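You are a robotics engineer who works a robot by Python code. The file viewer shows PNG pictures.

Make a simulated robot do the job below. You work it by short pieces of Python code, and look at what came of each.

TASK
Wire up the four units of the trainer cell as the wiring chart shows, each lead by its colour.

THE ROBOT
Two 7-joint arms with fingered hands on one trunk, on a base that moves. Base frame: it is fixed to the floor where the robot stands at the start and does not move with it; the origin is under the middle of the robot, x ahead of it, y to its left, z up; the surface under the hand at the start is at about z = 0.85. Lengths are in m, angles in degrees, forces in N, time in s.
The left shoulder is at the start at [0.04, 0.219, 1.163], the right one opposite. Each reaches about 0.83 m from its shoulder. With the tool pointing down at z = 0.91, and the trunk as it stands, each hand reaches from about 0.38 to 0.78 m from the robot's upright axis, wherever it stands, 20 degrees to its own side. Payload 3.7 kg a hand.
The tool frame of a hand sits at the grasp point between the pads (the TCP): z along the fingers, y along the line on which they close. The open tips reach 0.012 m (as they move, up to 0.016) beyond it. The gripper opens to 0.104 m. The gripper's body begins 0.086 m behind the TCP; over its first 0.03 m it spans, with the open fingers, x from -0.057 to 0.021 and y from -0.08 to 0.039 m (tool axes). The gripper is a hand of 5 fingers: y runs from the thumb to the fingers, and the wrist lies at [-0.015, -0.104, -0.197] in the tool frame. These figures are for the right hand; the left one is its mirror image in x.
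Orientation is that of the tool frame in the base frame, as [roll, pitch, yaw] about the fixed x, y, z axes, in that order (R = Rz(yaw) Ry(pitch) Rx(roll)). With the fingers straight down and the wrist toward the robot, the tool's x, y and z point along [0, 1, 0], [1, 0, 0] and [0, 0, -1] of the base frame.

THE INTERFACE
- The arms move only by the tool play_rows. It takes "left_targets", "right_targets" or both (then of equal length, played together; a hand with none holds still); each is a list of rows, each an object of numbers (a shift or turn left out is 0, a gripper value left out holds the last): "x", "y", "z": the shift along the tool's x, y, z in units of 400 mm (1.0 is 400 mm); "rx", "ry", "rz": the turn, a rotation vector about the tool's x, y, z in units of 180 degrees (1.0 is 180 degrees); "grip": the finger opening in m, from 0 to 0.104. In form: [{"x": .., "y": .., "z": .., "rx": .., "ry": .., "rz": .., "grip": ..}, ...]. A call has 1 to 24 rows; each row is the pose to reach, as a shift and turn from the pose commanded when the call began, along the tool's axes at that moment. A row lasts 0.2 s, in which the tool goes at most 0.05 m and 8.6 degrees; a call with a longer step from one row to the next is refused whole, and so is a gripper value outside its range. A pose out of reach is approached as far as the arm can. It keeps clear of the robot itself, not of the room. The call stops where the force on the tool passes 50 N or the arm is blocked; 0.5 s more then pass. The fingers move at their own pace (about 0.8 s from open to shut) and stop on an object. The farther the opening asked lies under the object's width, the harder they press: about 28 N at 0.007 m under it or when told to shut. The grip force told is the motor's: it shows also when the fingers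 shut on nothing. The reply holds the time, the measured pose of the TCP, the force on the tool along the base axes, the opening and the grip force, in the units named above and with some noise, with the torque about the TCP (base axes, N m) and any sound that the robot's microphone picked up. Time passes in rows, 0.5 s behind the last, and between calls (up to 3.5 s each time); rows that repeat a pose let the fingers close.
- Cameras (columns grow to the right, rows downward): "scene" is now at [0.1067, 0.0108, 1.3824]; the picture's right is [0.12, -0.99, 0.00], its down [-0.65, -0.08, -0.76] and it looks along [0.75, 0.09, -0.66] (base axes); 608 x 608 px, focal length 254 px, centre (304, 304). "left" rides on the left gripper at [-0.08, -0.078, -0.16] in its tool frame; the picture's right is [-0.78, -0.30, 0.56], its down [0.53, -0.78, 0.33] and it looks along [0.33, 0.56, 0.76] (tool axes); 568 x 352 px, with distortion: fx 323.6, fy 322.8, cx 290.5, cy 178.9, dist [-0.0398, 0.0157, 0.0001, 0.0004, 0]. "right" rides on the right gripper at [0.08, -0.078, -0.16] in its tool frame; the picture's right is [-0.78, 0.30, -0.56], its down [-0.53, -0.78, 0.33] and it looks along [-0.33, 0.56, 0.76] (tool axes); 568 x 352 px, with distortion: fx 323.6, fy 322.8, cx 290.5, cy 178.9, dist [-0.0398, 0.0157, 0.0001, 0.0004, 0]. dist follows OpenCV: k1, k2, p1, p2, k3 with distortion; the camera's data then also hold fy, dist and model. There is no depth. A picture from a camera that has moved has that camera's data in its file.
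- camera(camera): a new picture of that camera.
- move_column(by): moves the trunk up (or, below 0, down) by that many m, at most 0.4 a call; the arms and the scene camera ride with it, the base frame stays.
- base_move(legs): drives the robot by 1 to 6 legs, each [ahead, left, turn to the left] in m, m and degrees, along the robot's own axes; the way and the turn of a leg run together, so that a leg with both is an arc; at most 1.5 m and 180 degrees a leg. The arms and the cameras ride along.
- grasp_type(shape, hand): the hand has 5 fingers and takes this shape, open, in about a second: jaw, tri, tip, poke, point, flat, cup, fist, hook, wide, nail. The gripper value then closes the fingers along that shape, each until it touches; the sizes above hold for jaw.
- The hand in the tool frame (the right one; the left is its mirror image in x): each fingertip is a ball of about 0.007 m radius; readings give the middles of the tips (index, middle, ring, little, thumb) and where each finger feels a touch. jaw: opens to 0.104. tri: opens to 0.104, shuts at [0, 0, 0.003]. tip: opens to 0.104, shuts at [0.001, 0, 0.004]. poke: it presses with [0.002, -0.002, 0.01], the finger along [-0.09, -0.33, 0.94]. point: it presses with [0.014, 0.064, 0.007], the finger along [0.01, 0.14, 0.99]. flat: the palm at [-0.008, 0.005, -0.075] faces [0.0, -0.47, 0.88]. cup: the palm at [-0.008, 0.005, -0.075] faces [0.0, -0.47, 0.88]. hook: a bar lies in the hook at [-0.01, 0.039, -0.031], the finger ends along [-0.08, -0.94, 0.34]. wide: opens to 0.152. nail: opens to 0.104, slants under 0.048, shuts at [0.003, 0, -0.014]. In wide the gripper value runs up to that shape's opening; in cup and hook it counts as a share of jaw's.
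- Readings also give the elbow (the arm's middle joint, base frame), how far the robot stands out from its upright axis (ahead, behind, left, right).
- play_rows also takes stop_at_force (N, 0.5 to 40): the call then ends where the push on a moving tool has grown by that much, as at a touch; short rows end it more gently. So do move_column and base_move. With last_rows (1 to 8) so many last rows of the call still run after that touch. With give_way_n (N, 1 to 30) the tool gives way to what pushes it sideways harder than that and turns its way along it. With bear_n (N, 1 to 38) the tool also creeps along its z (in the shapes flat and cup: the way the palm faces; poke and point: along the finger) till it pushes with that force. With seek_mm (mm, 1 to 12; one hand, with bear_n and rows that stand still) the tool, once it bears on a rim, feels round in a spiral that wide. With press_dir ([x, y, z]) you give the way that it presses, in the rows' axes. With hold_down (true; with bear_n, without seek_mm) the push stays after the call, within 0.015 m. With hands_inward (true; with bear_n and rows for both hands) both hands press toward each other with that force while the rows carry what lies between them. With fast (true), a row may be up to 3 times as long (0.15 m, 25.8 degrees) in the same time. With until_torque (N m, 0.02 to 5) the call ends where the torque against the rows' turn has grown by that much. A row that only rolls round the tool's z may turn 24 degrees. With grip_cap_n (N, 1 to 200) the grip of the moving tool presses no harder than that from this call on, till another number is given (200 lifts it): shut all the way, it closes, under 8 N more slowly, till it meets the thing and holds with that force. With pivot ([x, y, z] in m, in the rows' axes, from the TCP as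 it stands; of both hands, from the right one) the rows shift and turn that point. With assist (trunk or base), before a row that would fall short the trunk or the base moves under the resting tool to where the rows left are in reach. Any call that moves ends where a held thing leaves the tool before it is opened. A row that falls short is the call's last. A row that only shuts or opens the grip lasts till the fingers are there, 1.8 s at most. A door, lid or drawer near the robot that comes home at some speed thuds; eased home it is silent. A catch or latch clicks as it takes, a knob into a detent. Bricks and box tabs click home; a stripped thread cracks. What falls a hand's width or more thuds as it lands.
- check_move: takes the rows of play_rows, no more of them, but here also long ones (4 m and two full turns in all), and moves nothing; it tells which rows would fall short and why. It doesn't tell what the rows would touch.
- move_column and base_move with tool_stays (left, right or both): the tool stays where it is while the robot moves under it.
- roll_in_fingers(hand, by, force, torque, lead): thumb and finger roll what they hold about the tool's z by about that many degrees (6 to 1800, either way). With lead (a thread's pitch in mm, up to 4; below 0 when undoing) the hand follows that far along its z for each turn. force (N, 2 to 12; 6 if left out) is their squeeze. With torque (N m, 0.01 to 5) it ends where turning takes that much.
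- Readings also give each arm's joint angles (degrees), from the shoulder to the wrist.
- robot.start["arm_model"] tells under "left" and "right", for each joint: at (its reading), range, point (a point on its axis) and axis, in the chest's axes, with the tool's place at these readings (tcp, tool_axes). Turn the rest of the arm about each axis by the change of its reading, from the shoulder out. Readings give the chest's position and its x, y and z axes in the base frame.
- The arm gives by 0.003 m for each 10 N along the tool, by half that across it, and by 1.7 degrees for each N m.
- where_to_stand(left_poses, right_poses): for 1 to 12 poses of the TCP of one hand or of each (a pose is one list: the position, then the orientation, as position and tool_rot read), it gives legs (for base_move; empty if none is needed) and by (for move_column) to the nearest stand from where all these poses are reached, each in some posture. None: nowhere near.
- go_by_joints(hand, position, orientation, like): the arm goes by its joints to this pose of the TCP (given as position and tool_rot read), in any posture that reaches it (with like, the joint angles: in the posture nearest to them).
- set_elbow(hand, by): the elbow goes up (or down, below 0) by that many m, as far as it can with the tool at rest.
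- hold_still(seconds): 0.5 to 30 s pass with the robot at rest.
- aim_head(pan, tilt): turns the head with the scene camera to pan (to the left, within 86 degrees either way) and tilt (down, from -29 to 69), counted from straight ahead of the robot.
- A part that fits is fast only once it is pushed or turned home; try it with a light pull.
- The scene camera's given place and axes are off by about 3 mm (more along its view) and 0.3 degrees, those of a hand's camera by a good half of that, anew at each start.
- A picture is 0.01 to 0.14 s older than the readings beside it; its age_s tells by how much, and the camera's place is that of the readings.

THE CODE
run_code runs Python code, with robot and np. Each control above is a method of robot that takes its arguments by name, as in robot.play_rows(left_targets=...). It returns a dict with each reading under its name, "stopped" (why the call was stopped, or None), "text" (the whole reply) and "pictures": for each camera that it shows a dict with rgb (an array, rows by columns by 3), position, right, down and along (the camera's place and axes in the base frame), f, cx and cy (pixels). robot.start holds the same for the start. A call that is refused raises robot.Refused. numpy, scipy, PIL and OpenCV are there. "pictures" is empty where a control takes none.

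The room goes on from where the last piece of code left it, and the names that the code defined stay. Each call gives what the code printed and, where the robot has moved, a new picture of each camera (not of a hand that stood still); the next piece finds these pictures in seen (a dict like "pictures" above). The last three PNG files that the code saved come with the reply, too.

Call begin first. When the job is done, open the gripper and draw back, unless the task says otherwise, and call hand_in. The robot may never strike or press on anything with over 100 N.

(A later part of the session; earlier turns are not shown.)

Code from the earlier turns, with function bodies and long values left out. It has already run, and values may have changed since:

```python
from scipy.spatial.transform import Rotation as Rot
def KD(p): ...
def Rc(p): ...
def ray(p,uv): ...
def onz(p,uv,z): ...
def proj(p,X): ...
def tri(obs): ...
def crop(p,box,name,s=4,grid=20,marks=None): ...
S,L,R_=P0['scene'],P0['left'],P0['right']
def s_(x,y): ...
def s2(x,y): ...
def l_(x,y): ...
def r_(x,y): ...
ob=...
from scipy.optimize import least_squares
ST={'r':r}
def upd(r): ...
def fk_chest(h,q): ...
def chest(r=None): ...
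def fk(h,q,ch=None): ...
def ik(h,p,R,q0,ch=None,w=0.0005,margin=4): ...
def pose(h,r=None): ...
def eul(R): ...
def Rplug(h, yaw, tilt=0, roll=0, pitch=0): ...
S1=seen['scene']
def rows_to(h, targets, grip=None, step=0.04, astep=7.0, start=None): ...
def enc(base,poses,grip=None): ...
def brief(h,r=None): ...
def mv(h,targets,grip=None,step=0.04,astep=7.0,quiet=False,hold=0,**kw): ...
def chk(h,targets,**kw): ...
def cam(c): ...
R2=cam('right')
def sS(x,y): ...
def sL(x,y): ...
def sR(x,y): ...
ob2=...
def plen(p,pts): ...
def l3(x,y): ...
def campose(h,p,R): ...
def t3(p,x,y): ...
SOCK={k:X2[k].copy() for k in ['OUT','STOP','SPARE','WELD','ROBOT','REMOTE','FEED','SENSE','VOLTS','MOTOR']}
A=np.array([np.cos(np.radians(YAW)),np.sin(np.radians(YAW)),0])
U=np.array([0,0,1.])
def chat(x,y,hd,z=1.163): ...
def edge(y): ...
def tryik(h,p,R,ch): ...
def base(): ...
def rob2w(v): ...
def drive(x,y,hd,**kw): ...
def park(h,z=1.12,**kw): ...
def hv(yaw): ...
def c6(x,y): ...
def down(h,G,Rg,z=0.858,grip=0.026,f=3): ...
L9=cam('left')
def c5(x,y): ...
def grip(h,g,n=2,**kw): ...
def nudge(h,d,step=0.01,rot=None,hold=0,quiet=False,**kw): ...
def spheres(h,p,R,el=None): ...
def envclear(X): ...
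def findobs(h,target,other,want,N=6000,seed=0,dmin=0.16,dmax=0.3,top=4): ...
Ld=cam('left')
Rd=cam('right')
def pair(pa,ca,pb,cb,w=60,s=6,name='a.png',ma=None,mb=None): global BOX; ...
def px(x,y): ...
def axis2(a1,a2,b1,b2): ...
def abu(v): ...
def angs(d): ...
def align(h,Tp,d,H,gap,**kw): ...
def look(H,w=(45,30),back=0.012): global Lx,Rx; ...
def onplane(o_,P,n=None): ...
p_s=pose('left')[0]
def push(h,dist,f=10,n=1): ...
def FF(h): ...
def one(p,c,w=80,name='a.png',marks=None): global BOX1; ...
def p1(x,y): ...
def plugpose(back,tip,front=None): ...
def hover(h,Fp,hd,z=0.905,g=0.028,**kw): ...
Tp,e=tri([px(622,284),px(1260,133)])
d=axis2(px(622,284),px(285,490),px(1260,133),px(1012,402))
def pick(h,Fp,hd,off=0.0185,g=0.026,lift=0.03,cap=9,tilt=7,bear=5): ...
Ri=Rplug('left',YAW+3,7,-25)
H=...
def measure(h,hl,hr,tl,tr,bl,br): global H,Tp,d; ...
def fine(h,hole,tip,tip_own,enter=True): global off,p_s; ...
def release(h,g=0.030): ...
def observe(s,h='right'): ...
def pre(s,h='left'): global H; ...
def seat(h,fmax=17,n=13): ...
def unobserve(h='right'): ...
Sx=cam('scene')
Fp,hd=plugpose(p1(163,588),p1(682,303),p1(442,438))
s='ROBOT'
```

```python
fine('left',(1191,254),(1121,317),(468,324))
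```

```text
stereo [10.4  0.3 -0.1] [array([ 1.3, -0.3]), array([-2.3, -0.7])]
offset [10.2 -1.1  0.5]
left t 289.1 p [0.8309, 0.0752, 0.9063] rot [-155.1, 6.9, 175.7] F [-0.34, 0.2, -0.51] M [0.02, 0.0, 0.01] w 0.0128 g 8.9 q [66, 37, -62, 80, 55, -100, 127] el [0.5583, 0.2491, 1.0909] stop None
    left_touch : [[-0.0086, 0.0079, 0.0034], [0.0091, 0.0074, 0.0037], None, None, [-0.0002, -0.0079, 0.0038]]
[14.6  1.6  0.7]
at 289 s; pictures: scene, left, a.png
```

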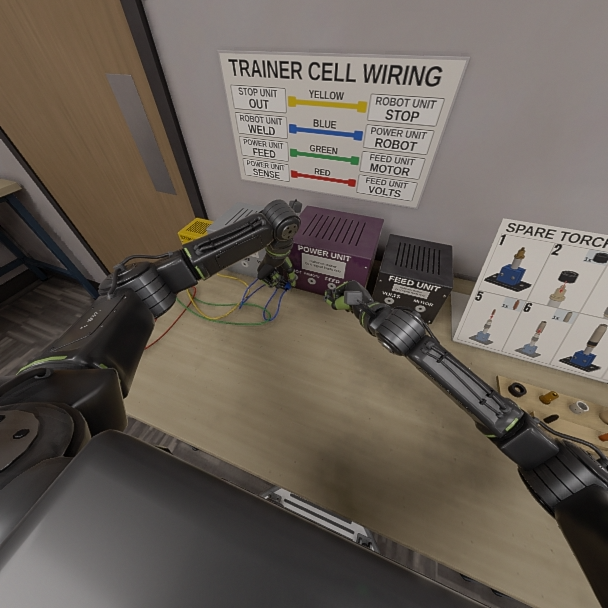

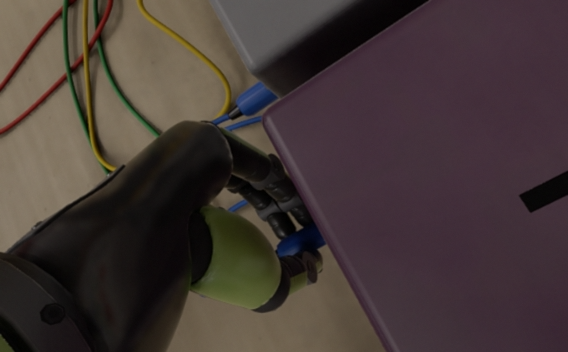

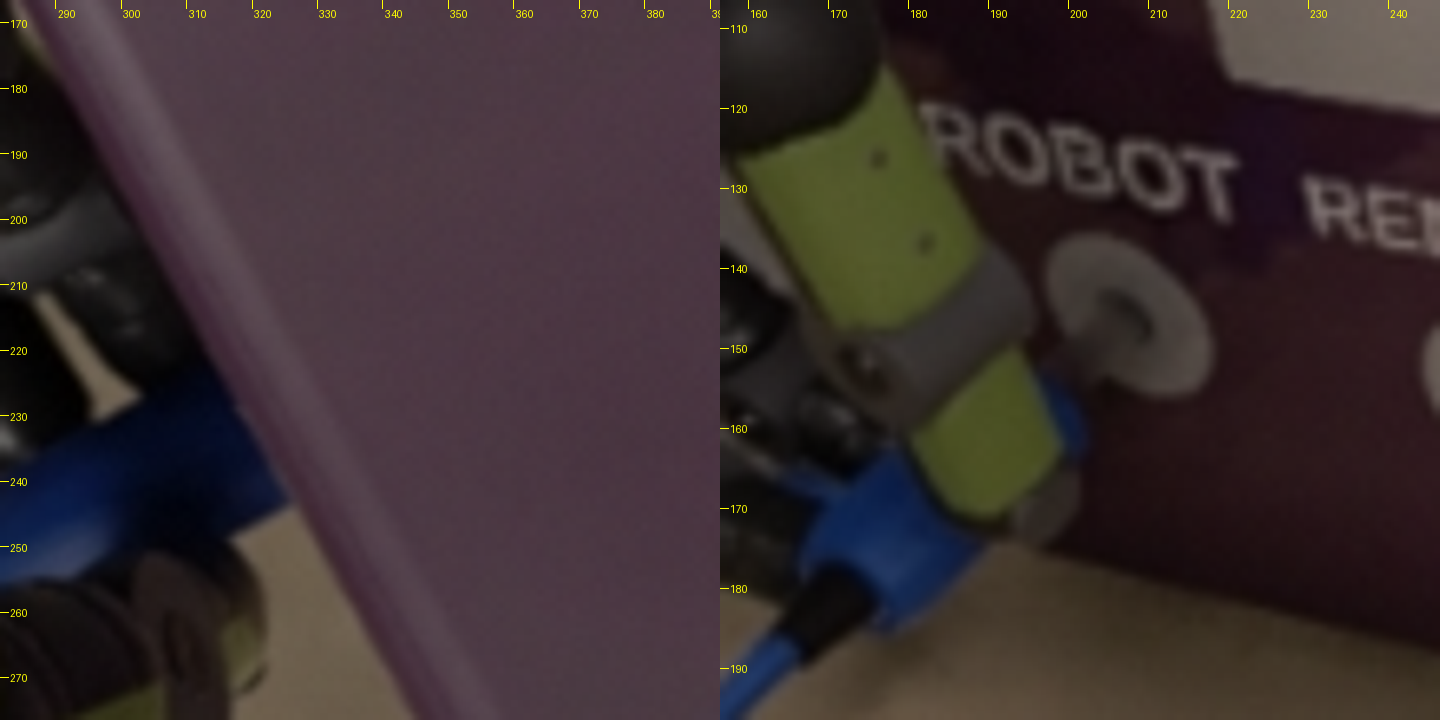

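```python
sn=seat('left')
if sn: release('left')
else: look(H,back=0.01,w=(55,45))
```

```text
left t 290.0 p [0.8318, 0.0776, 0.9051] rot [-155.1, 6.8, 175.9] F [-0.02, 0.35, -1.08] M [-0.02, 0.04, 0.1] w 0.0089 g 24.4 q [66, 37, -62, 80, 55, -100, 127] el [0.5583, 0.2491, 1.0909] stop None
    left_touch : [[-0.0106, 0.0079, 0.0037], [0.0075, 0.0068, 0.004], None, None, [0.0005, -0.0095, 0.0043]]
   tips [[-0.0105, 0.0113, 0.0035], [0.0063, 0.011, 0.0031]] [-0.0004, -0.0127, 0.0031]
travel [15.7  3.1 -0.8] F [-2.8737  2.078  -1.23  ] w 0.0088 None None
travel [19.5  2.8 -1. ] F [-3.2607  1.0577 -0.37  ] w 0.0088 None None
travel [22.6  1.7  0. ] F [-3.0247  0.4002 -0.57  ] w 0.0088 None None
travel [23.7  2.7 -0.4] F [-5.5063  1.2447 -0.96  ] w 0.0088 None None
travel [26.3  2.  -0.1] F [-9.4375  1.5617 -0.49  ] w 0.0089 None None
travel [28.8  3.6  0.2] F [-11.9968   1.411   -0.2   ] w 0.0088 None None
travel [31.   4.2  0. ] F [-9.1342  0.932  -0.62  ] w 0.0089 None None
travel [35.4  2.8  0.1] F [-8.6613  0.8449  0.1   ] w 0.0083 None snap
travel [36.3  2.7 -0.5] F [-9.0462  1.0426 -0.07  ] w 0.0083 None None
travel [36.4  2.5 -0.6] F [-11.8237   0.6859   0.14  ] w 0.009 None None
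snap True [[-0.008, 0.0073, 0.0049], [0.0082, 0.0071, 0.0042], None, None, [0.0002, -0.0086, 0.0031]]
left t 305.3 p [0.8527, 0.0737, 0.9044] rot [-155.1, 6.4, 175.5] F [-0.57, 0.34, 0.14] M [0.02, -0.02, 0.0] w 0.0316 g 0.1 q [68, 34, -62, 73, 54, -99, 123] el [0.5682, 0.2315, 1.0947] stop None
   tips [[-0.0087, 0.0228, 0.0042], [0.0086, 0.0217, 0.0027]] [-0.001, -0.0222, 0.0026]
left t 307.3 p [0.7827, 0.0969, 0.9567] rot [-155.1, 6.8, 175.6] F [-0.4, -0.1, -0.3] M [-0.01, -0.01, 0.01] w 0.0316 g 0.0 q [69, 47, -62, 96, 63, -107, 133] el [0.5412, 0.2933, 1.1138] stop None
at 307 s; pictures: scene, left, a.png
```

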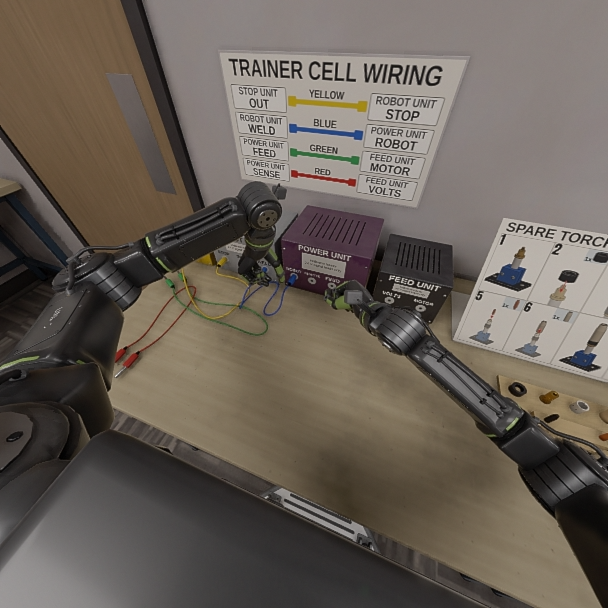

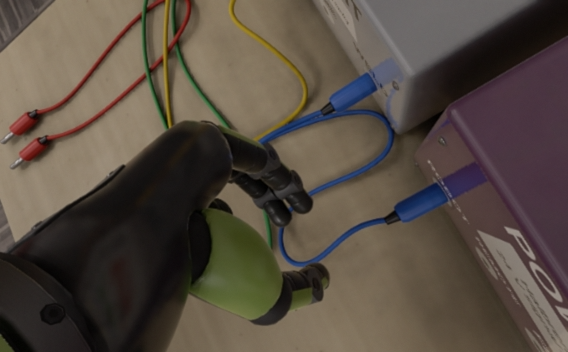

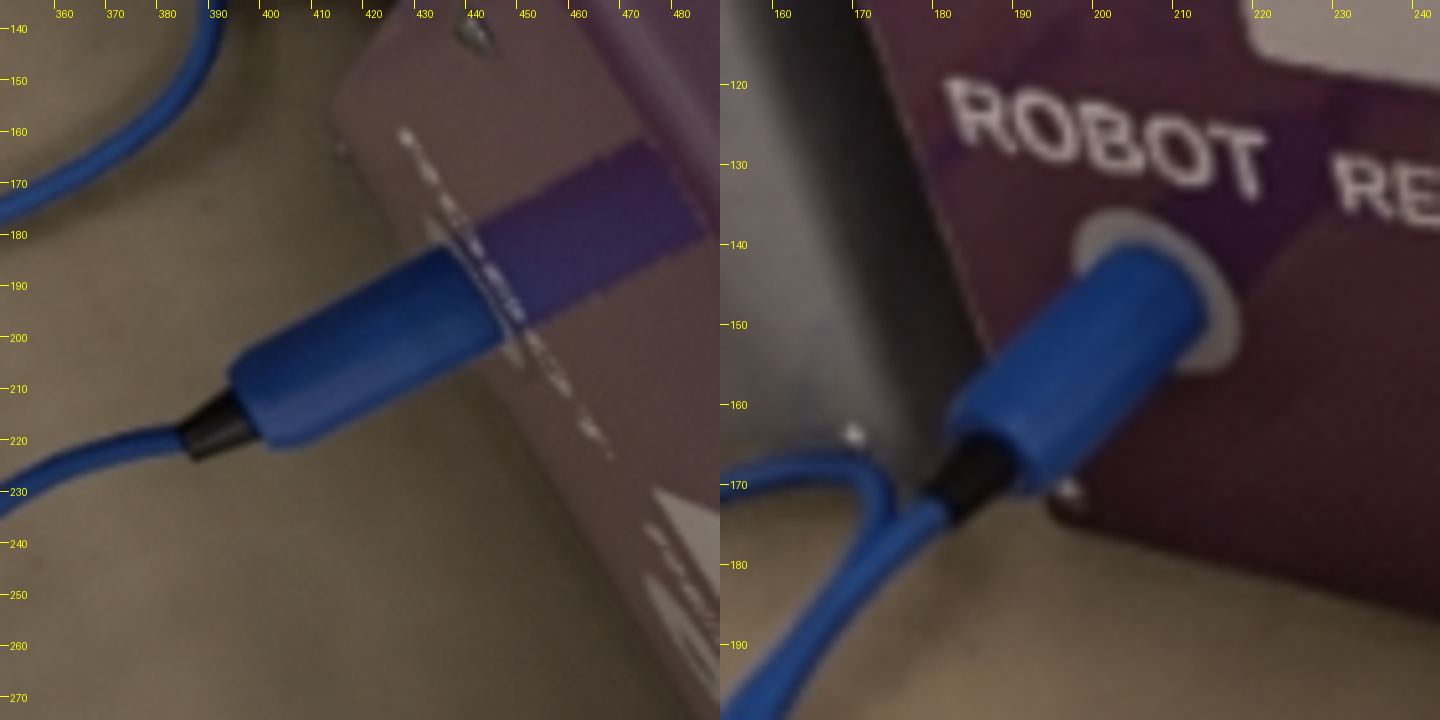

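```python
unobserve()
mv('left',[(np.array([0.72,0.11,0.99]),Rplug('left',-25,7,-20)),(np.array([0.66,0.2,1.02]),Rplug('left',-95,0,0))])
drive(0.25,0.12,-6.5)
mv('left',(np.array([0.66,0.50,0.99]),Rplug('left',-110,0,0)),hold=1)
Lx=cam('left');Sx=cam('scene')
crop(Lx,(250,0,568,352),'a.png',3.5);crop(Sx,(150,220,400,440),'b.png',4.5)
```

```text
right t 309.8 p [0.6328, -0.3625, 1.0996] rot [179.9, -10.4, 84.3] F [-0.1, -0.2, 0.9] M [-0.04, 0.01, -0.01] w 0.0001 g 0.1 q [72, 61, -45, 130, 71, -92, 63] el [0.384, -0.6217, 1.1542] stop None
left t 313.2 p [0.661, 0.1985, 1.0186] rot [179.9, 0.2, 85.2] F [0.3, 0.1, -0.4] M [-0.01, 0.0, -0.02] w 0.0316 g 0.2 q [67, 93, -62, 132, 69, -65, 45] el [0.3362, 0.4172, 1.1977] stop None
base [0.248, 0.1263, -6.6] None 315.5
left t 316.6 p [0.6605, 0.5023, 0.9891] rot [179.7, 0.0, 70.2] F [-0.2, -0.3, 0.7] M [-0.02, -0.01, -0.01] w 0.0316 g 0.1 q [63, 106, -70, 123, 89, -44, 6] el [0.2936, 0.6536, 1.2296] stop None
at 317 s; pictures: scene, right, left, a.png, b.png
```

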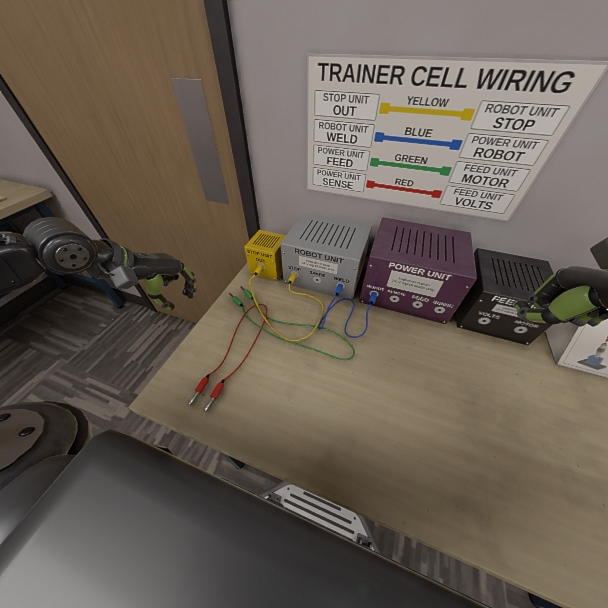

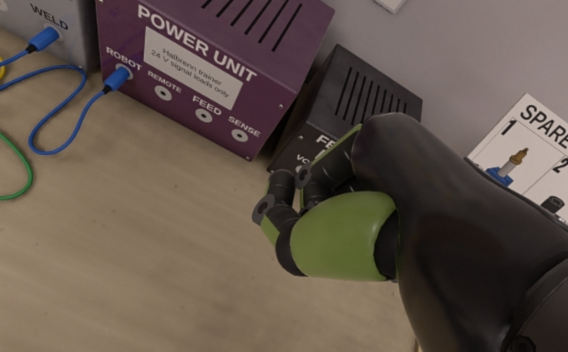

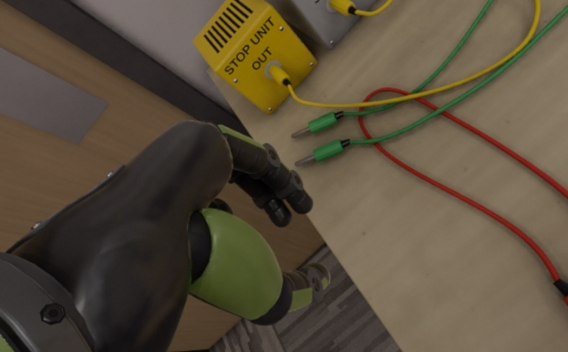

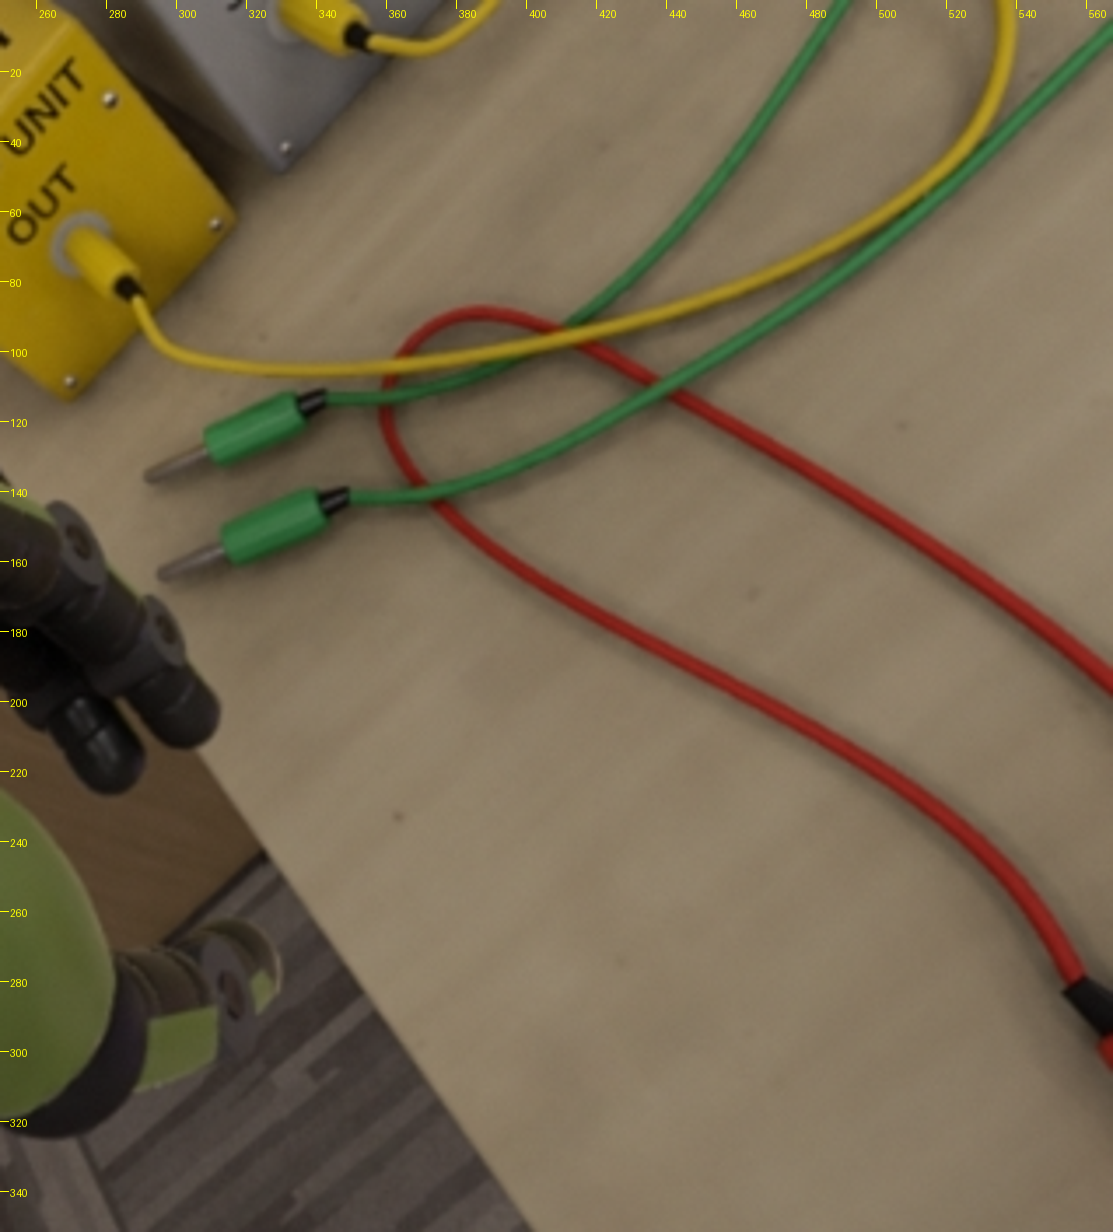

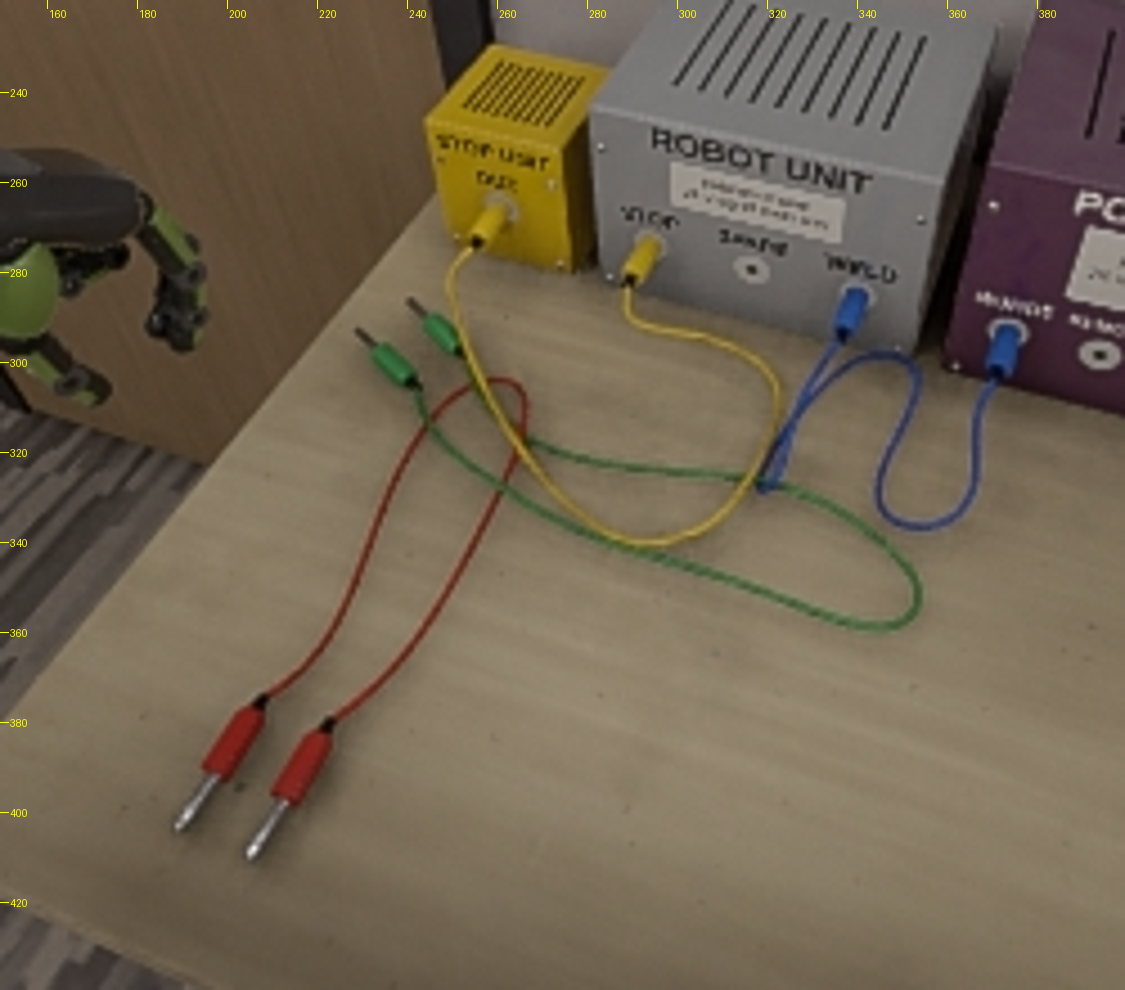

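```python
def lA(x,y): return (Lx,(250+x/3.5-.5,y/3.5-.5))
def sB(x,y): return (Sx,(150+x/4.5-.5,220+y/4.5-.5))
GN=plugpose(lA(320,504),lA(158,576),lA(228,546))
GF=plugpose(lA(299,407),lA(144,479),lA(212,448))
poly=np.array([(478,242),(455,265),(450,290),(458,330),(475,372),(505,420),(535,465),(580,518)],float)
dense=np.concatenate([np.linspace(a,b,20) for a,b in zip(poly[:-1],poly[1:])])
for a in [(128,290),(150,330),(180,357),(250,370),(330,369),(400,364),(480,354),(570,338)]:
    best=min((tri([lA(*a),sB(*b)]) for b in dense),key=lambda t:np.abs(t[1]).sum())
    X=best[0]-GF[0];print(best[0],'along',round(X@hv(GF[1])*1000),'left',round(X@hv(GF[1]+90)*1000),np.abs(best[1]).sum())
print('hook',onz(*sB(765,485),0.855),'U',onz(*sB(915,600),0.853),'bight',onz(*sB(650,543),0.853))
for st in [(0.25,0.12,-6.5),(0.25,0.12,20),(0.22,0.22,25),(0.2,0.28,30)]:
    for F_,hd in [GN,GF]:
        q,e,a=ik('right',F_-0.018*hv(hd),Rplug('right',hd,7),np.array([55,10,-50,70,20,-90,80.]),chat(*st));print(st,np.round(q),round(e,3))
# card edge
print('card',onz(S1,(437,136),0.85),onz(Sx,(556,362),0.85))
```

```text
front [0.7993 0.461  0.858 ] hd 57.3 len 0.0623
front [0.8331 0.4388 0.858 ] hd 55.7 len 0.0629
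[0.874  0.4155 0.8973] along 4 left -47 0.1
[0.8535 0.4222 0.8959] along -2 left -26 0.0
[0.844  0.4227 0.8866] along -7 left -18 0.1
[0.8225 0.4123 0.8784] along -28 left -6 0.4
[0.801  0.3973 0.8731] along -52 left 3 0.0
[0.785  0.3836 0.8677] along -73 left 9 0.30000000000000004
[0.7711 0.3662 0.8572] along -95 left 10 0.5
[0.754  0.3475 0.8517] along -120 left 14 0.2
hook [0.7555 0.1952 0.855 ] U [0.6989 0.1003 0.853 ] bight [0.7013 0.2513 0.853 ]
(0.25, 0.12, -6.5) [ 68. -19. -90.  63.  30. -67. 115.] 0.104
(0.25, 0.12, -6.5) [ 70. -19. -90.  59.  31. -65. 114.] 0.1
(0.25, 0.12, 20) [ 76. -19. -90.  38.  41. -84. 116.] 0.024
(0.25, 0.12, 20) [ 77. -19. -90.  32.  42. -81. 113.] 0.021
(0.22, 0.22, 25) [  60.   -5.  -56.   57.    7. -102.  101.] 0.0
(0.22, 0.22, 25) [ 62.  -3. -55.  53.   8. -99.  99.] 0.0
(0.2, 0.28, 30) [  54.   12.  -51.   76.    7. -108.   99.] 0.0
(0.2, 0.28, 30) [  55.   14.  -50.   73.    9. -104.   97.] 0.0
card [ 0.7797 -0.3752  0.85  ] [ 0.7893 -0.3803  0.85  ]
at 317 s; pictures: none, as the robot has not moved
```

```python
mv('left',(rob2w([0.36,0.36,1.08]),Rplug('left',base()[2]-100,0,0)))
r=upd(robot.grasp_type(shape='fist',hand='left'))
r=upd(robot.grasp_type(shape='tri',hand='right'))
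grip('right',0.028)
drive(0.21,0.23,27)
r=upd(robot.aim_head(pan=-10,tilt=46))
Fp,hd=GN
way=[(np.array([0.72,0.36,1.02]),Rplug('right',80,8)),(np.r_[(Fp-0.03*hv(hd))[:2],0.96],Rplug('right',hd,8))]
chk('right',way+[(Fp-0.018*hv(hd)+0.004*U,Rplug('right',hd,7))])
brief('right');brief('left')
```

```text
left t 317.8 p [0.6467, 0.4408, 1.0802] rot [-179.7, -0.5, 73.0] F [0.4, 0.3, 0.1] M [0.0, 0.02, 0.02] w 0.0316 g 0.1 q [68, 100, -50, 131, 90, -67, 24] el [0.3164, 0.6528, 1.2181] stop None
right t 322.2 p [0.6472, -0.1273, 1.0982] rot [179.9, -10.1, 83.7] F [-0.02, -0.08, 0.08] M [-0.01, -0.01, 0.03] w 0.0277 g 0.0 q [73, 61, -47, 130, 72, -92, 64] el [0.398, -0.3842, 1.1526] stop None
   tips [[0.0078, 0.0205, 0.0041], [-0.0087, 0.0217, 0.0041]] [0.0005, -0.0217, 0.003]
base [0.1873, 0.2101, 27.5] None 324.4
every row is in reach
right fingertips at the last pose, as now bent (base frame): [[0.813, 0.442, 0.859], [0.804, 0.428, 0.857], [0.768, 0.424, 0.914], [0.76, 0.413, 0.919], [0.773, 0.458, 0.859]]
right t 325.8 p [0.6545, 0.2239, 1.0975] rot [179.9, -10.1, 118.0] F [-0.9, -0.3, 0.1] M [0.03, 0.01, -0.01] w 0.0278 g 0.1 q [73, 61, -47, 130, 72, -92, 64] el [0.5899, -0.1255, 1.1546] stop None
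left t 325.8 p [0.3352, 0.6949, 1.0808] rot [-179.8, -0.3, 107.1] F [-0.5, 0.9, 0.6] M [0.02, -0.02, -0.01] w 0.0001 g 0.1 q [68, 100, -50, 131, 90, -67, 24] el [-0.0561, 0.6857, 1.219] stop None
at 326 s; pictures: scene, right, left
```

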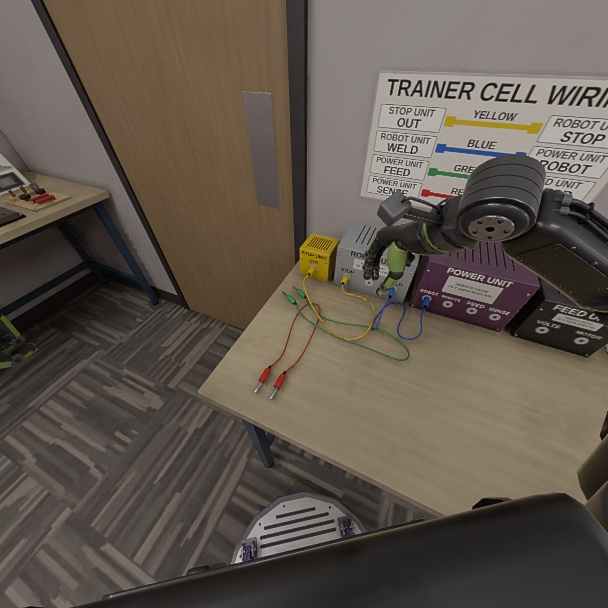

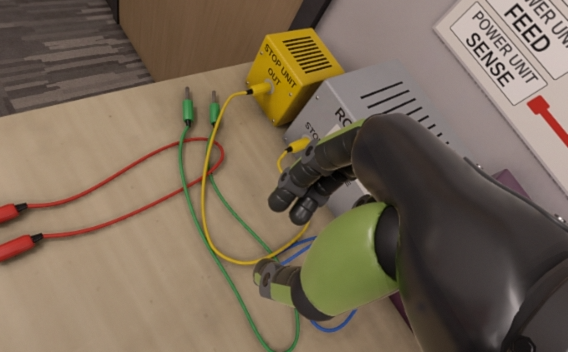

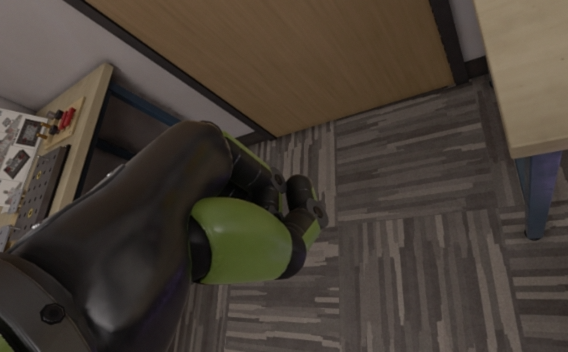

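```python
mv('right',way)
hover('right',Fp,hd)
```

```text
right t 328.8 p [0.7834, 0.4374, 0.9601] rot [179.9, -7.9, 57.5] F [0.2, 0.8, 0.5] M [-0.01, 0.0, -0.02] w 0.0278 g 0.1 q [79, 5, -76, 60, 36, -102, 110] el [0.6037, 0.1721, 1.1355] stop None
right t 330.3 p [0.7815, 0.4369, 0.906] rot [-179.9, -8.1, 56.9] F [-0.1, -0.4, -0.3] M [0.01, 0.02, -0.01] w 0.0278 g 0.1 q [74, 5, -79, 58, 35, -96, 113] el [0.5978, 0.1687, 1.1077] stop None
at 330 s; pictures: scene, right, a.png
```

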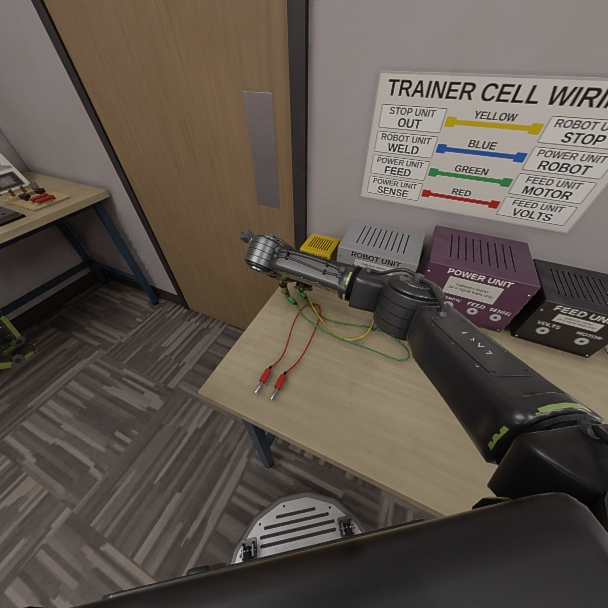

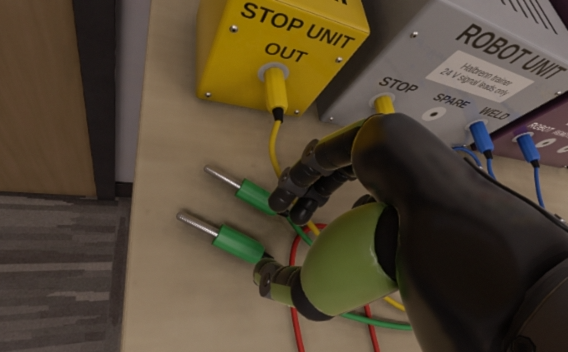

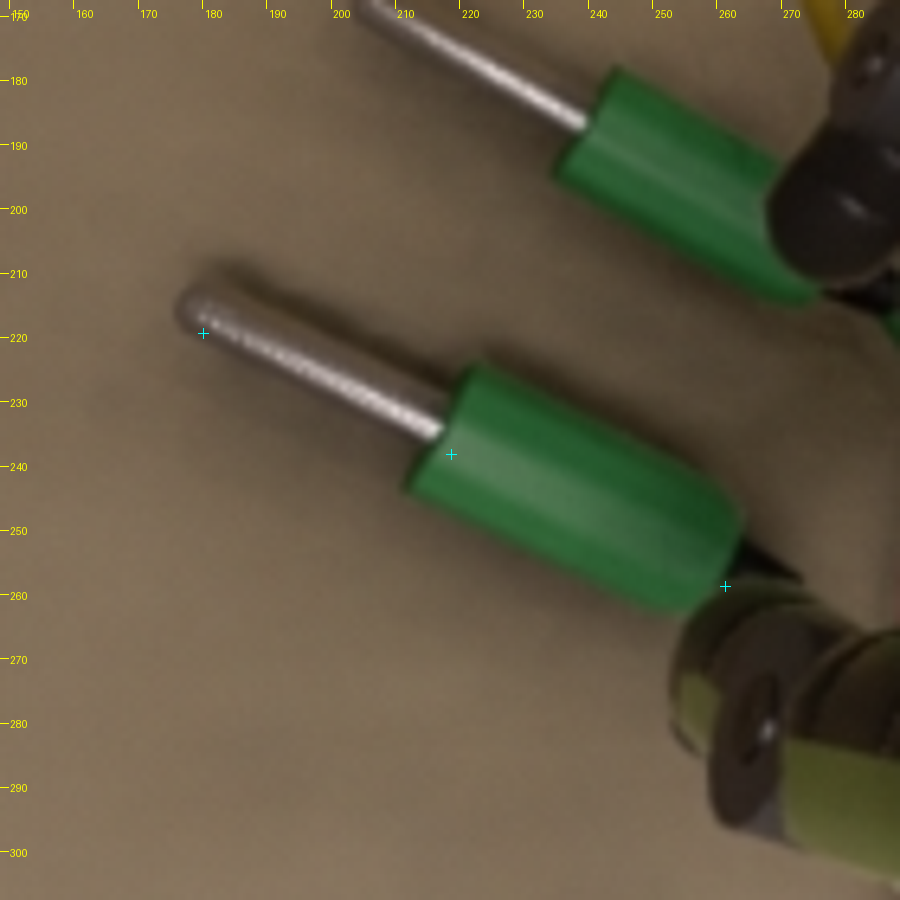

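```python
Fp,hd=plugpose(p1(724,562),p1(177,303),p1(440,425))
GF=plugpose(p1(835,262),p1(350,-3),p1(586,122))
c=BOX1[0];p,Rr=pose('right');tips=np.array(ST['r']['right_fingertips'])
m=proj(c,p+tips@Rr.T);print(m)
one(c,(280,230),60,marks=m)
```

```text
front [0.8026 0.4618 0.858 ] hd 58.1 len 0.0658
front [0.8375 0.4392 0.858 ] hd 56.7 len 0.0659
[[280.899  209.1578]
 [301.5206 220.4397]
 [381.1718 258.3985]
 [412.0948 269.2983]
 [268.6583 277.209 ]]
at 330 s; pictures: a.png
```

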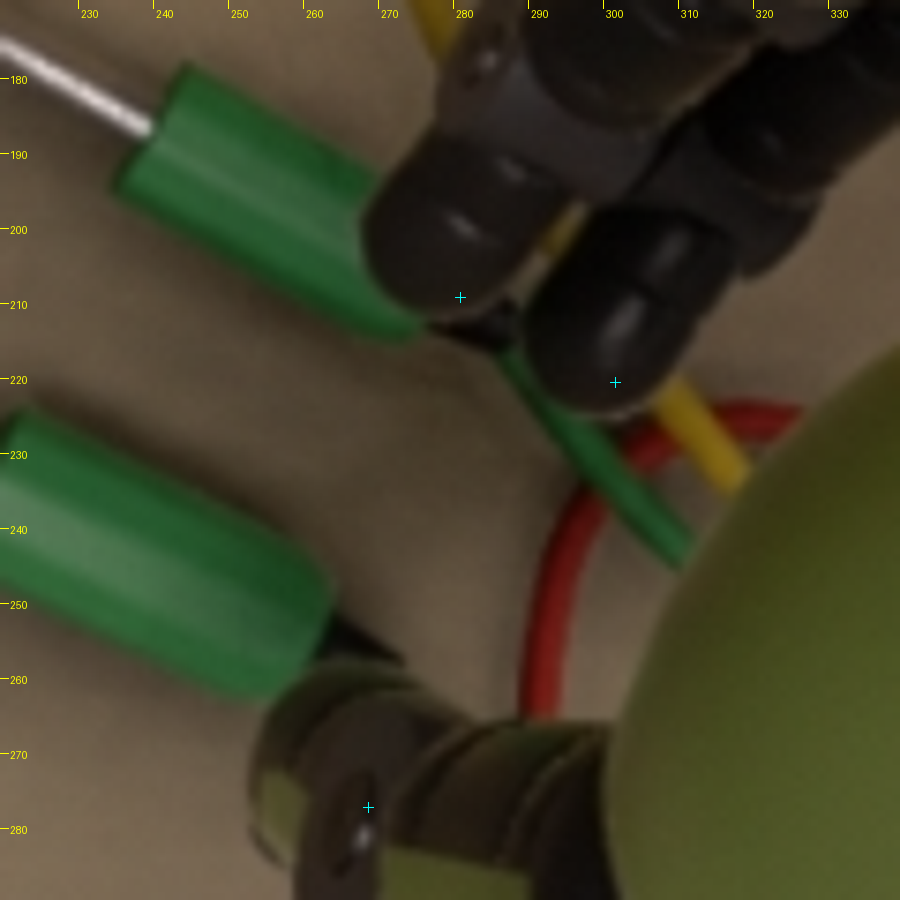

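```python
Rnow=c
def which(p):
    if p['rgb'].shape[0]==608: return 2
    return 1 if any(p is x for x in [R_,R2,Rnow,Rd]) else 0
def corr(p,x):
    M=Rc(p);d=dict(p);M2=M@Rot.from_rotvec(x[3:]).as_matrix()
    d.update(position=p['position']+M@x[:3],right=M2[:,0],down=M2[:,1],along=M2[:,2]);return d
pts={}
for D in (ob,ob2):
    for k,o in D.items():
        if k.startswith('pw_') or '_top_' in k: continue
        pts.setdefault(k,[]).extend(o)
pts['OUT']+= [(Ld,(291+657/4-.5,107+203/4-.5)),(Rd,(114+518/6-.5,115+183/6-.5))]
print(proj(Ld,SOCK['OUT']),proj(Rd,SOCK['OUT']),pts['OUT'][-2][1],pts['OUT'][-1][1])
onplane_pts=[k for k in pts if k[0] in 'bryg' and (k.endswith('tip') or k.endswith('back'))]
tipsL=np.array([[-0.0087,0.0203,0.0038],[0.0083,0.0199,0.0037]])
pL,RL=np.array([0.6579,-0.1963,0.8628]),Rot.from_euler('xyz',[179.7,8.2,143.0],degrees=True).as_matrix()
known=[(L9,pL+RL@tipsL[0],(303.5,206.5)),(L9,pL+RL@tipsL[1],(283.1,219.5)),
       (Rnow,p+Rr@np.array([0.0086,0.021,0.0039]),(278.2,201.2)),(Rnow,p+Rr@np.array([-0.0086,0.021,0.0039]),(299.2,214.6))]
pts['gn_tip']=[p1 and (Rnow,(149+177/6.4286-.5,168+303/6.4286-.5)),lA(158,576)]
pts['gn_back']=[(Rnow,(149+724/6.4286-.5,168+562/6.4286-.5)),lA(320,504)]
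onplane_pts+=['gn_tip','gn_back']
keys=list(pts);X0=np.array([tri(pts[k])[0] for k in keys])
allp=[]
for k in keys:
    for q_,uv in pts[k]:
        if not any(q_ is a for a in allp): allp.append(q_)
def res(x):
    cs=x[:18].reshape(3,6);off_=x[18:18+3*len(allp)].reshape(-1,3);X=x[18+3*len(allp):].reshape(-1,3);out=[]
    cp={}
    for i,a in enumerate(allp):
        d_=corr(a,cs[which(a)]);d_['position']=d_['position']+off_[i];cp[id(a)]=d_
    for k,Xk in zip(keys,X):
        for q_,uv in pts[k]: out+=list((proj(cp[id(q_)],Xk)[0]-uv)/0.5)
        if k in onplane_pts: out.append((Xk[2]-0.858)/0.001)
    for q_,Xk,uv in known: out+=list((proj(corr(q_,cs[which(q_)]),Xk)[0]-uv)/1.0)
    out+=list((cs/np.array([[.002,.002,.003,.003,.003,.003]]*2+[[.003,.003,.005,.005,.005,.005]])).ravel())+list(off_.ravel()/0.001)
    return np.array(out)
sol=least_squares(res,np.r_[np.zeros(18+3*len(allp)),X0.ravel()],x_scale=0.001,loss='soft_l1',max_nfev=12)
CC=sol.x[:18].reshape(3,6);print(CC*1000,np.sqrt(np.mean(sol.fun**2)))
XB=dict(zip(keys,sol.x[18+3*len(allp):].reshape(-1,3)))
for k in list(SOCK)+['gn_tip','gn_back']: print(k,XB[k])
print(np.linalg.norm(XB['gn_tip']-XB['gn_back']))
```

```text
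[[455.2752 158.8278]] [[203.5675 147.1053]] (454.75, 157.25) (199.83333333333331, 145.0)
[[-1.4956 -0.364  -0.5541 -0.2969  0.7014 -2.3574]
 [ 1.0371  2.8148  1.4881 -0.7004  1.329  -0.0878]
 [-0.8406  0.0751  1.0397  0.6907 -1.1064 -1.4874]] 0.7218807956261676
OUT [0.9088 0.411  0.9012]
STOP [0.8963 0.3017 0.901 ]
SPARE [0.8884 0.2329 0.9016]
WELD [0.8799 0.1638 0.9023]
ROBOT [0.8679 0.07   0.9039]
REMOTE [0.8621 0.0158 0.9035]
FEED [ 0.8561 -0.0436  0.9026]
SENSE [ 0.8496 -0.0981  0.903 ]
VOLTS [ 0.8417 -0.2033  0.8986]
MOTOR [ 0.834  -0.2842  0.8963]
gn_tip [0.8193 0.4857 0.8529]
gn_back [0.783  0.4312 0.8575]
0.06559900514594386
at 330 s; pictures: none, as the robot has not moved
```

```python
def cam(c): return corr(robot.camera(camera=c)['pictures'][c],CC[['left','right','scene'].index(c)])
for k in SOCK: SOCK[k]=XB[k].copy()
c=cam('right');one(c,(219,238),70)
print(BOX1[1])
Fp,hd=plugpose(p1(724,562),p1(177,303),p1(440,425))
GF=plugpose(p1(835,262),p1(350,-3),p1(586,122))
hd=57.5
pick('right',Fp,hd,off=0.0172,g=0.025)
```

```text
(np.int64(149), np.int64(168), np.int64(289), np.int64(308))
front [0.7997 0.4605 0.858 ] hd 58.1 len 0.0653
front [0.8343 0.4381 0.858 ] hd 56.7 len 0.0654
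xy err [-0.0001  0.0026  0.    ]
right t 332.9 p [0.7927, 0.4455, 0.8681] rot [180.0, -6.8, 57.7] F [-0.9, 0.0, -0.4] M [-0.04, -0.03, 0.02] w 0.0255 g 0.0 q [72, 0, -80, 46, 33, -90, 110] el [0.5808, 0.1891, 1.0952] stop stopped in row 6 (right hand): the force on the tool changed by as much as was asked; the commanded pose now lies on the row's line, as far along as the tool got
    right_touch : [None, [-0.0098, 0.0353, 0.0016], None, None, None]
    stopped in row 6 (right hand) : the force on the tool changed by as much as was asked; the commanded pose now lies on the row's line, as far along as the tool got
too high, not closing
at 333 s; pictures: scene, right, a.png
```

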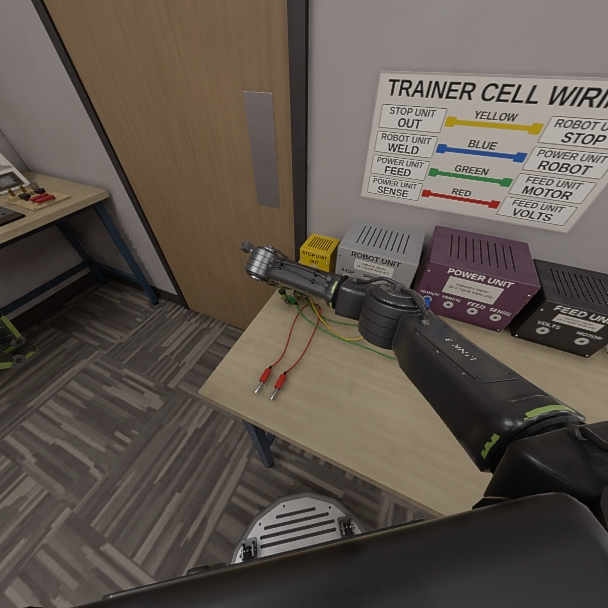

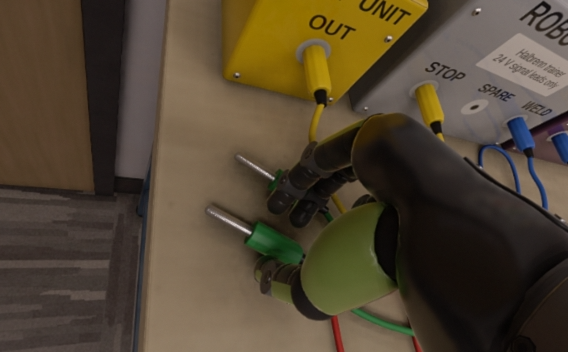

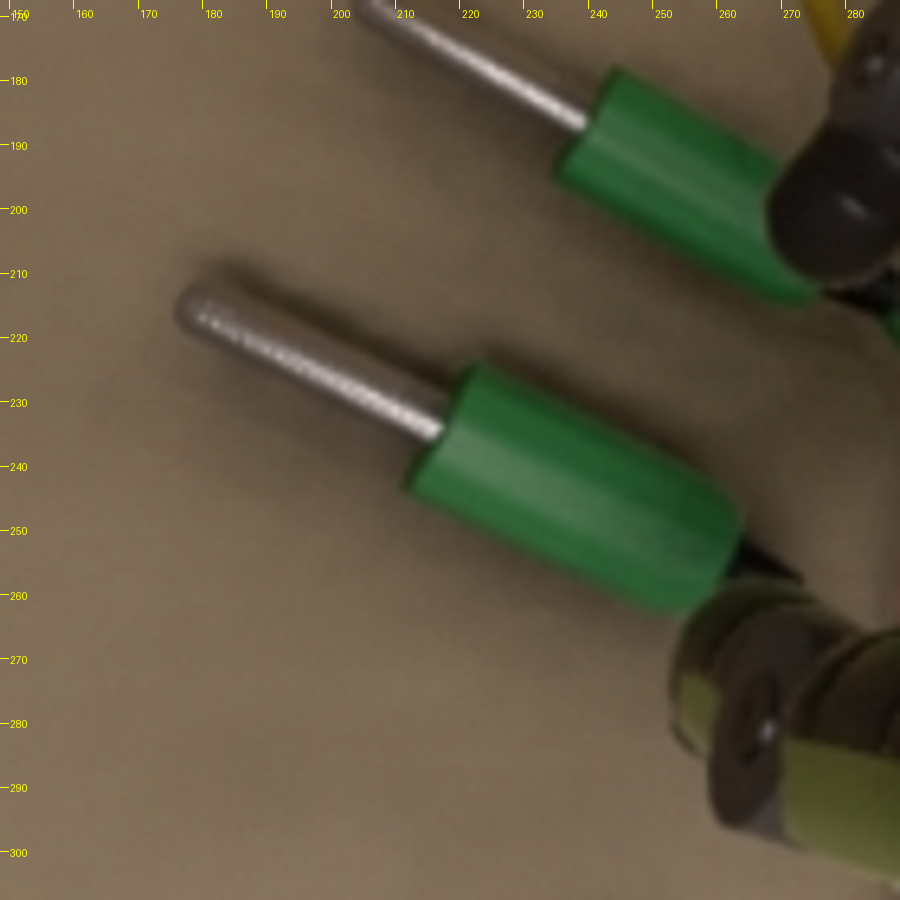

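```python
nudge('right',[0,0,0.003],quiet=True)
c=cam('right');p,Rr=pose('right');one(c,(260,225),70,marks=proj(c,[Fp,Fp-0.034*hv(hd)]))
print(Rr.T@(Fp-p))
```

```text
[ 0.0157 -0.0027  0.0145]
at 333 s; pictures: scene, a.png
```

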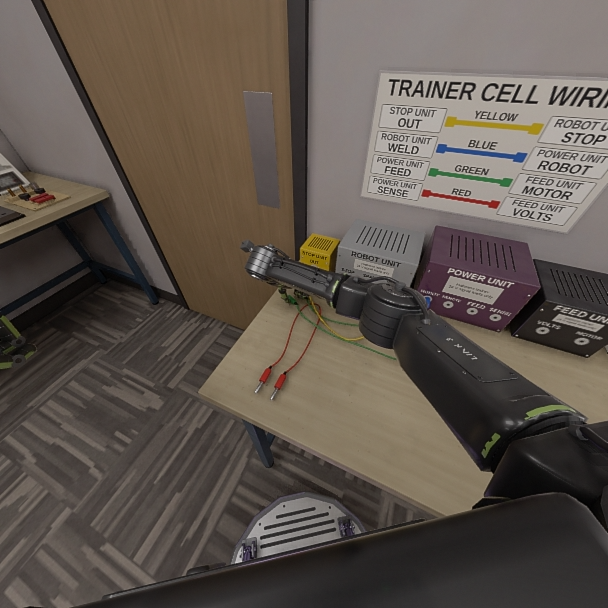

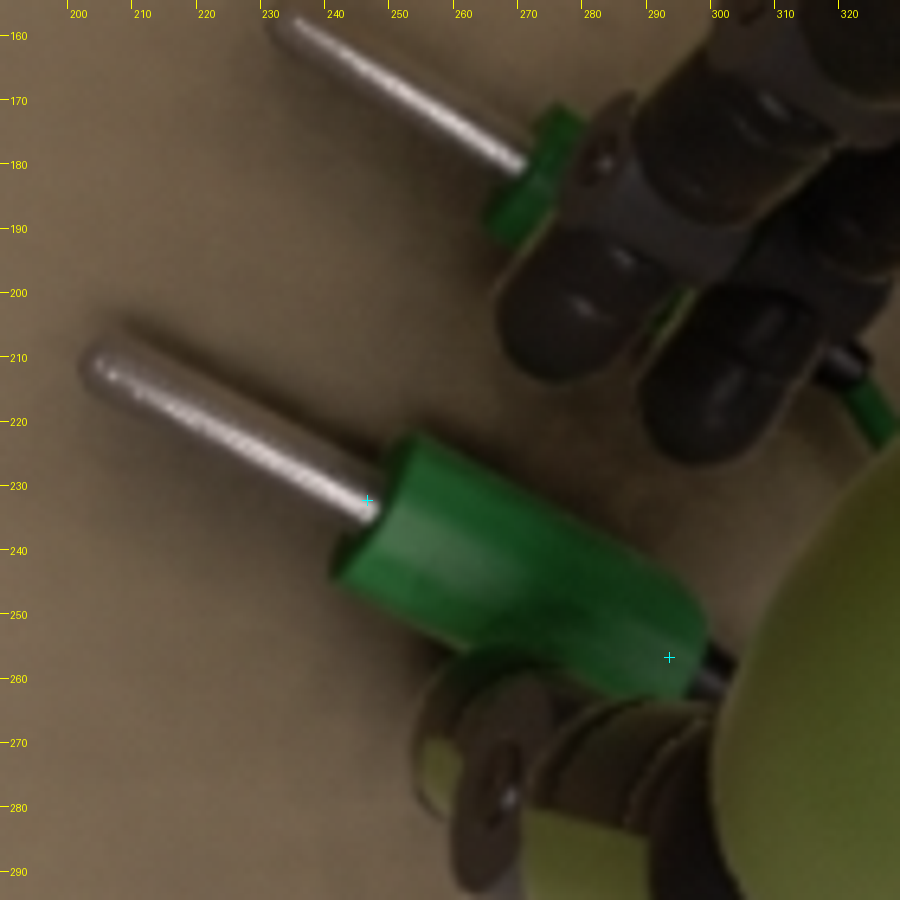

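```python
def finish_pick(h,g,bear=5,cap=9,lift=0.03):
    p=pose(h)[0]
    r=nudge(h,[0,0,0.858-p[2]],step=0.003,stop_at_force=3)
    if pose(h)[0][2]>0.8660: print('too high, not closing');return
    r=upd(robot.play_rows(**{h+'_targets':[{'grip':g}]*3+[{'grip':0.0}]*4},bear_n=bear,grip_cap_n=cap));brief(h)
    nudge(h,[0,0,lift],step=0.006);print(ST['r'][h+'_fingertips'])
    c=cam(h);one(c,(320 if h=='left' else 260,235),70)
nudge('right',-0.0045*Rr[:,1],hold=1)
finish_pick('right',0.025)
```

```text
right t 334.0 p [0.7892, 0.4473, 0.8715] rot [-179.9, -7.0, 57.7] F [0.3, -0.3, -0.8] M [-0.06, 0.0, 0.02] w 0.0253 g 0.2 q [72, 0, -80, 47, 33, -91, 110] el [0.5836, 0.1938, 1.0977] stop None
right t 335.3 p [0.7895, 0.4463, 0.8661] rot [-179.9, -6.8, 57.7] F [-1.2, -0.4, -0.4] M [0.01, -0.03, 0.01] w 0.0244 g 0.0 q [72, -1, -80, 46, 32, -90, 110] el [0.5819, 0.1963, 1.095] stop stopped in row 4 (right hand): the force on the tool changed by as much as was asked; the commanded pose now lies on the row's line, as far along as the tool got
    stopped in row 4 (right hand) : the force on the tool changed by as much as was asked; the commanded pose now lies on the row's line, as far along as the tool got
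too high, not closing
at 335 s; pictures: scene, right
```

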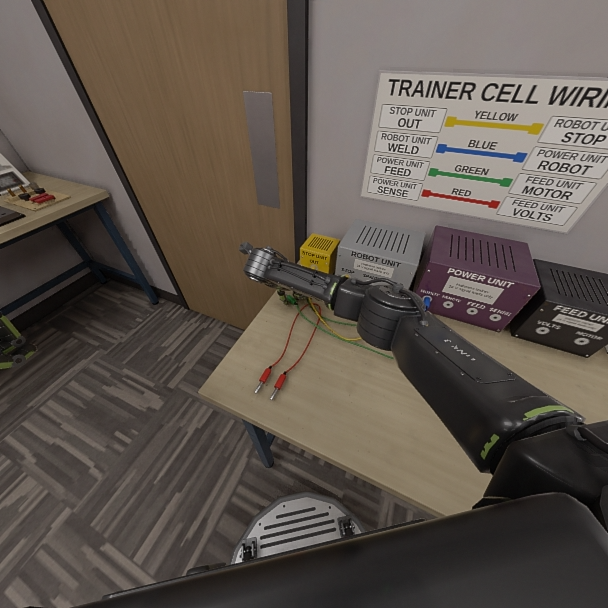

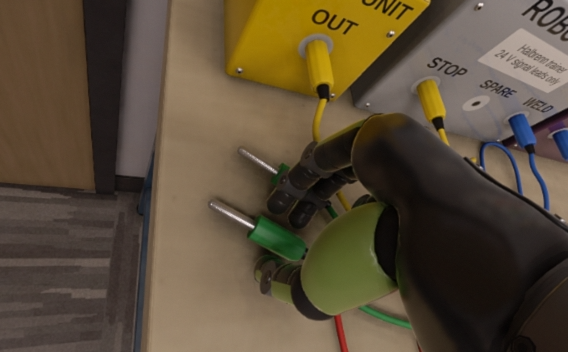

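```python
r=upd(robot.play_rows(right_targets=[{'grip':0.025}]*5,bear_n=4));brief('right')
c=cam('right');one(c,(260,225),70)
```

```text
right t 336.5 p [0.7904, 0.4476, 0.8641] rot [179.9, -6.9, 57.7] F [-1.05, 0.29, 2.44] M [-0.07, -0.1, -0.04] w 0.0247 g 0.0 q [72, -1, -80, 46, 32, -90, 110] el [0.5778, 0.1956, 1.0983] stop None
    right_touch : [None, [-0.009, 0.0374, -0.0005], None, None, None]
at 337 s; pictures: scene, a.png
```

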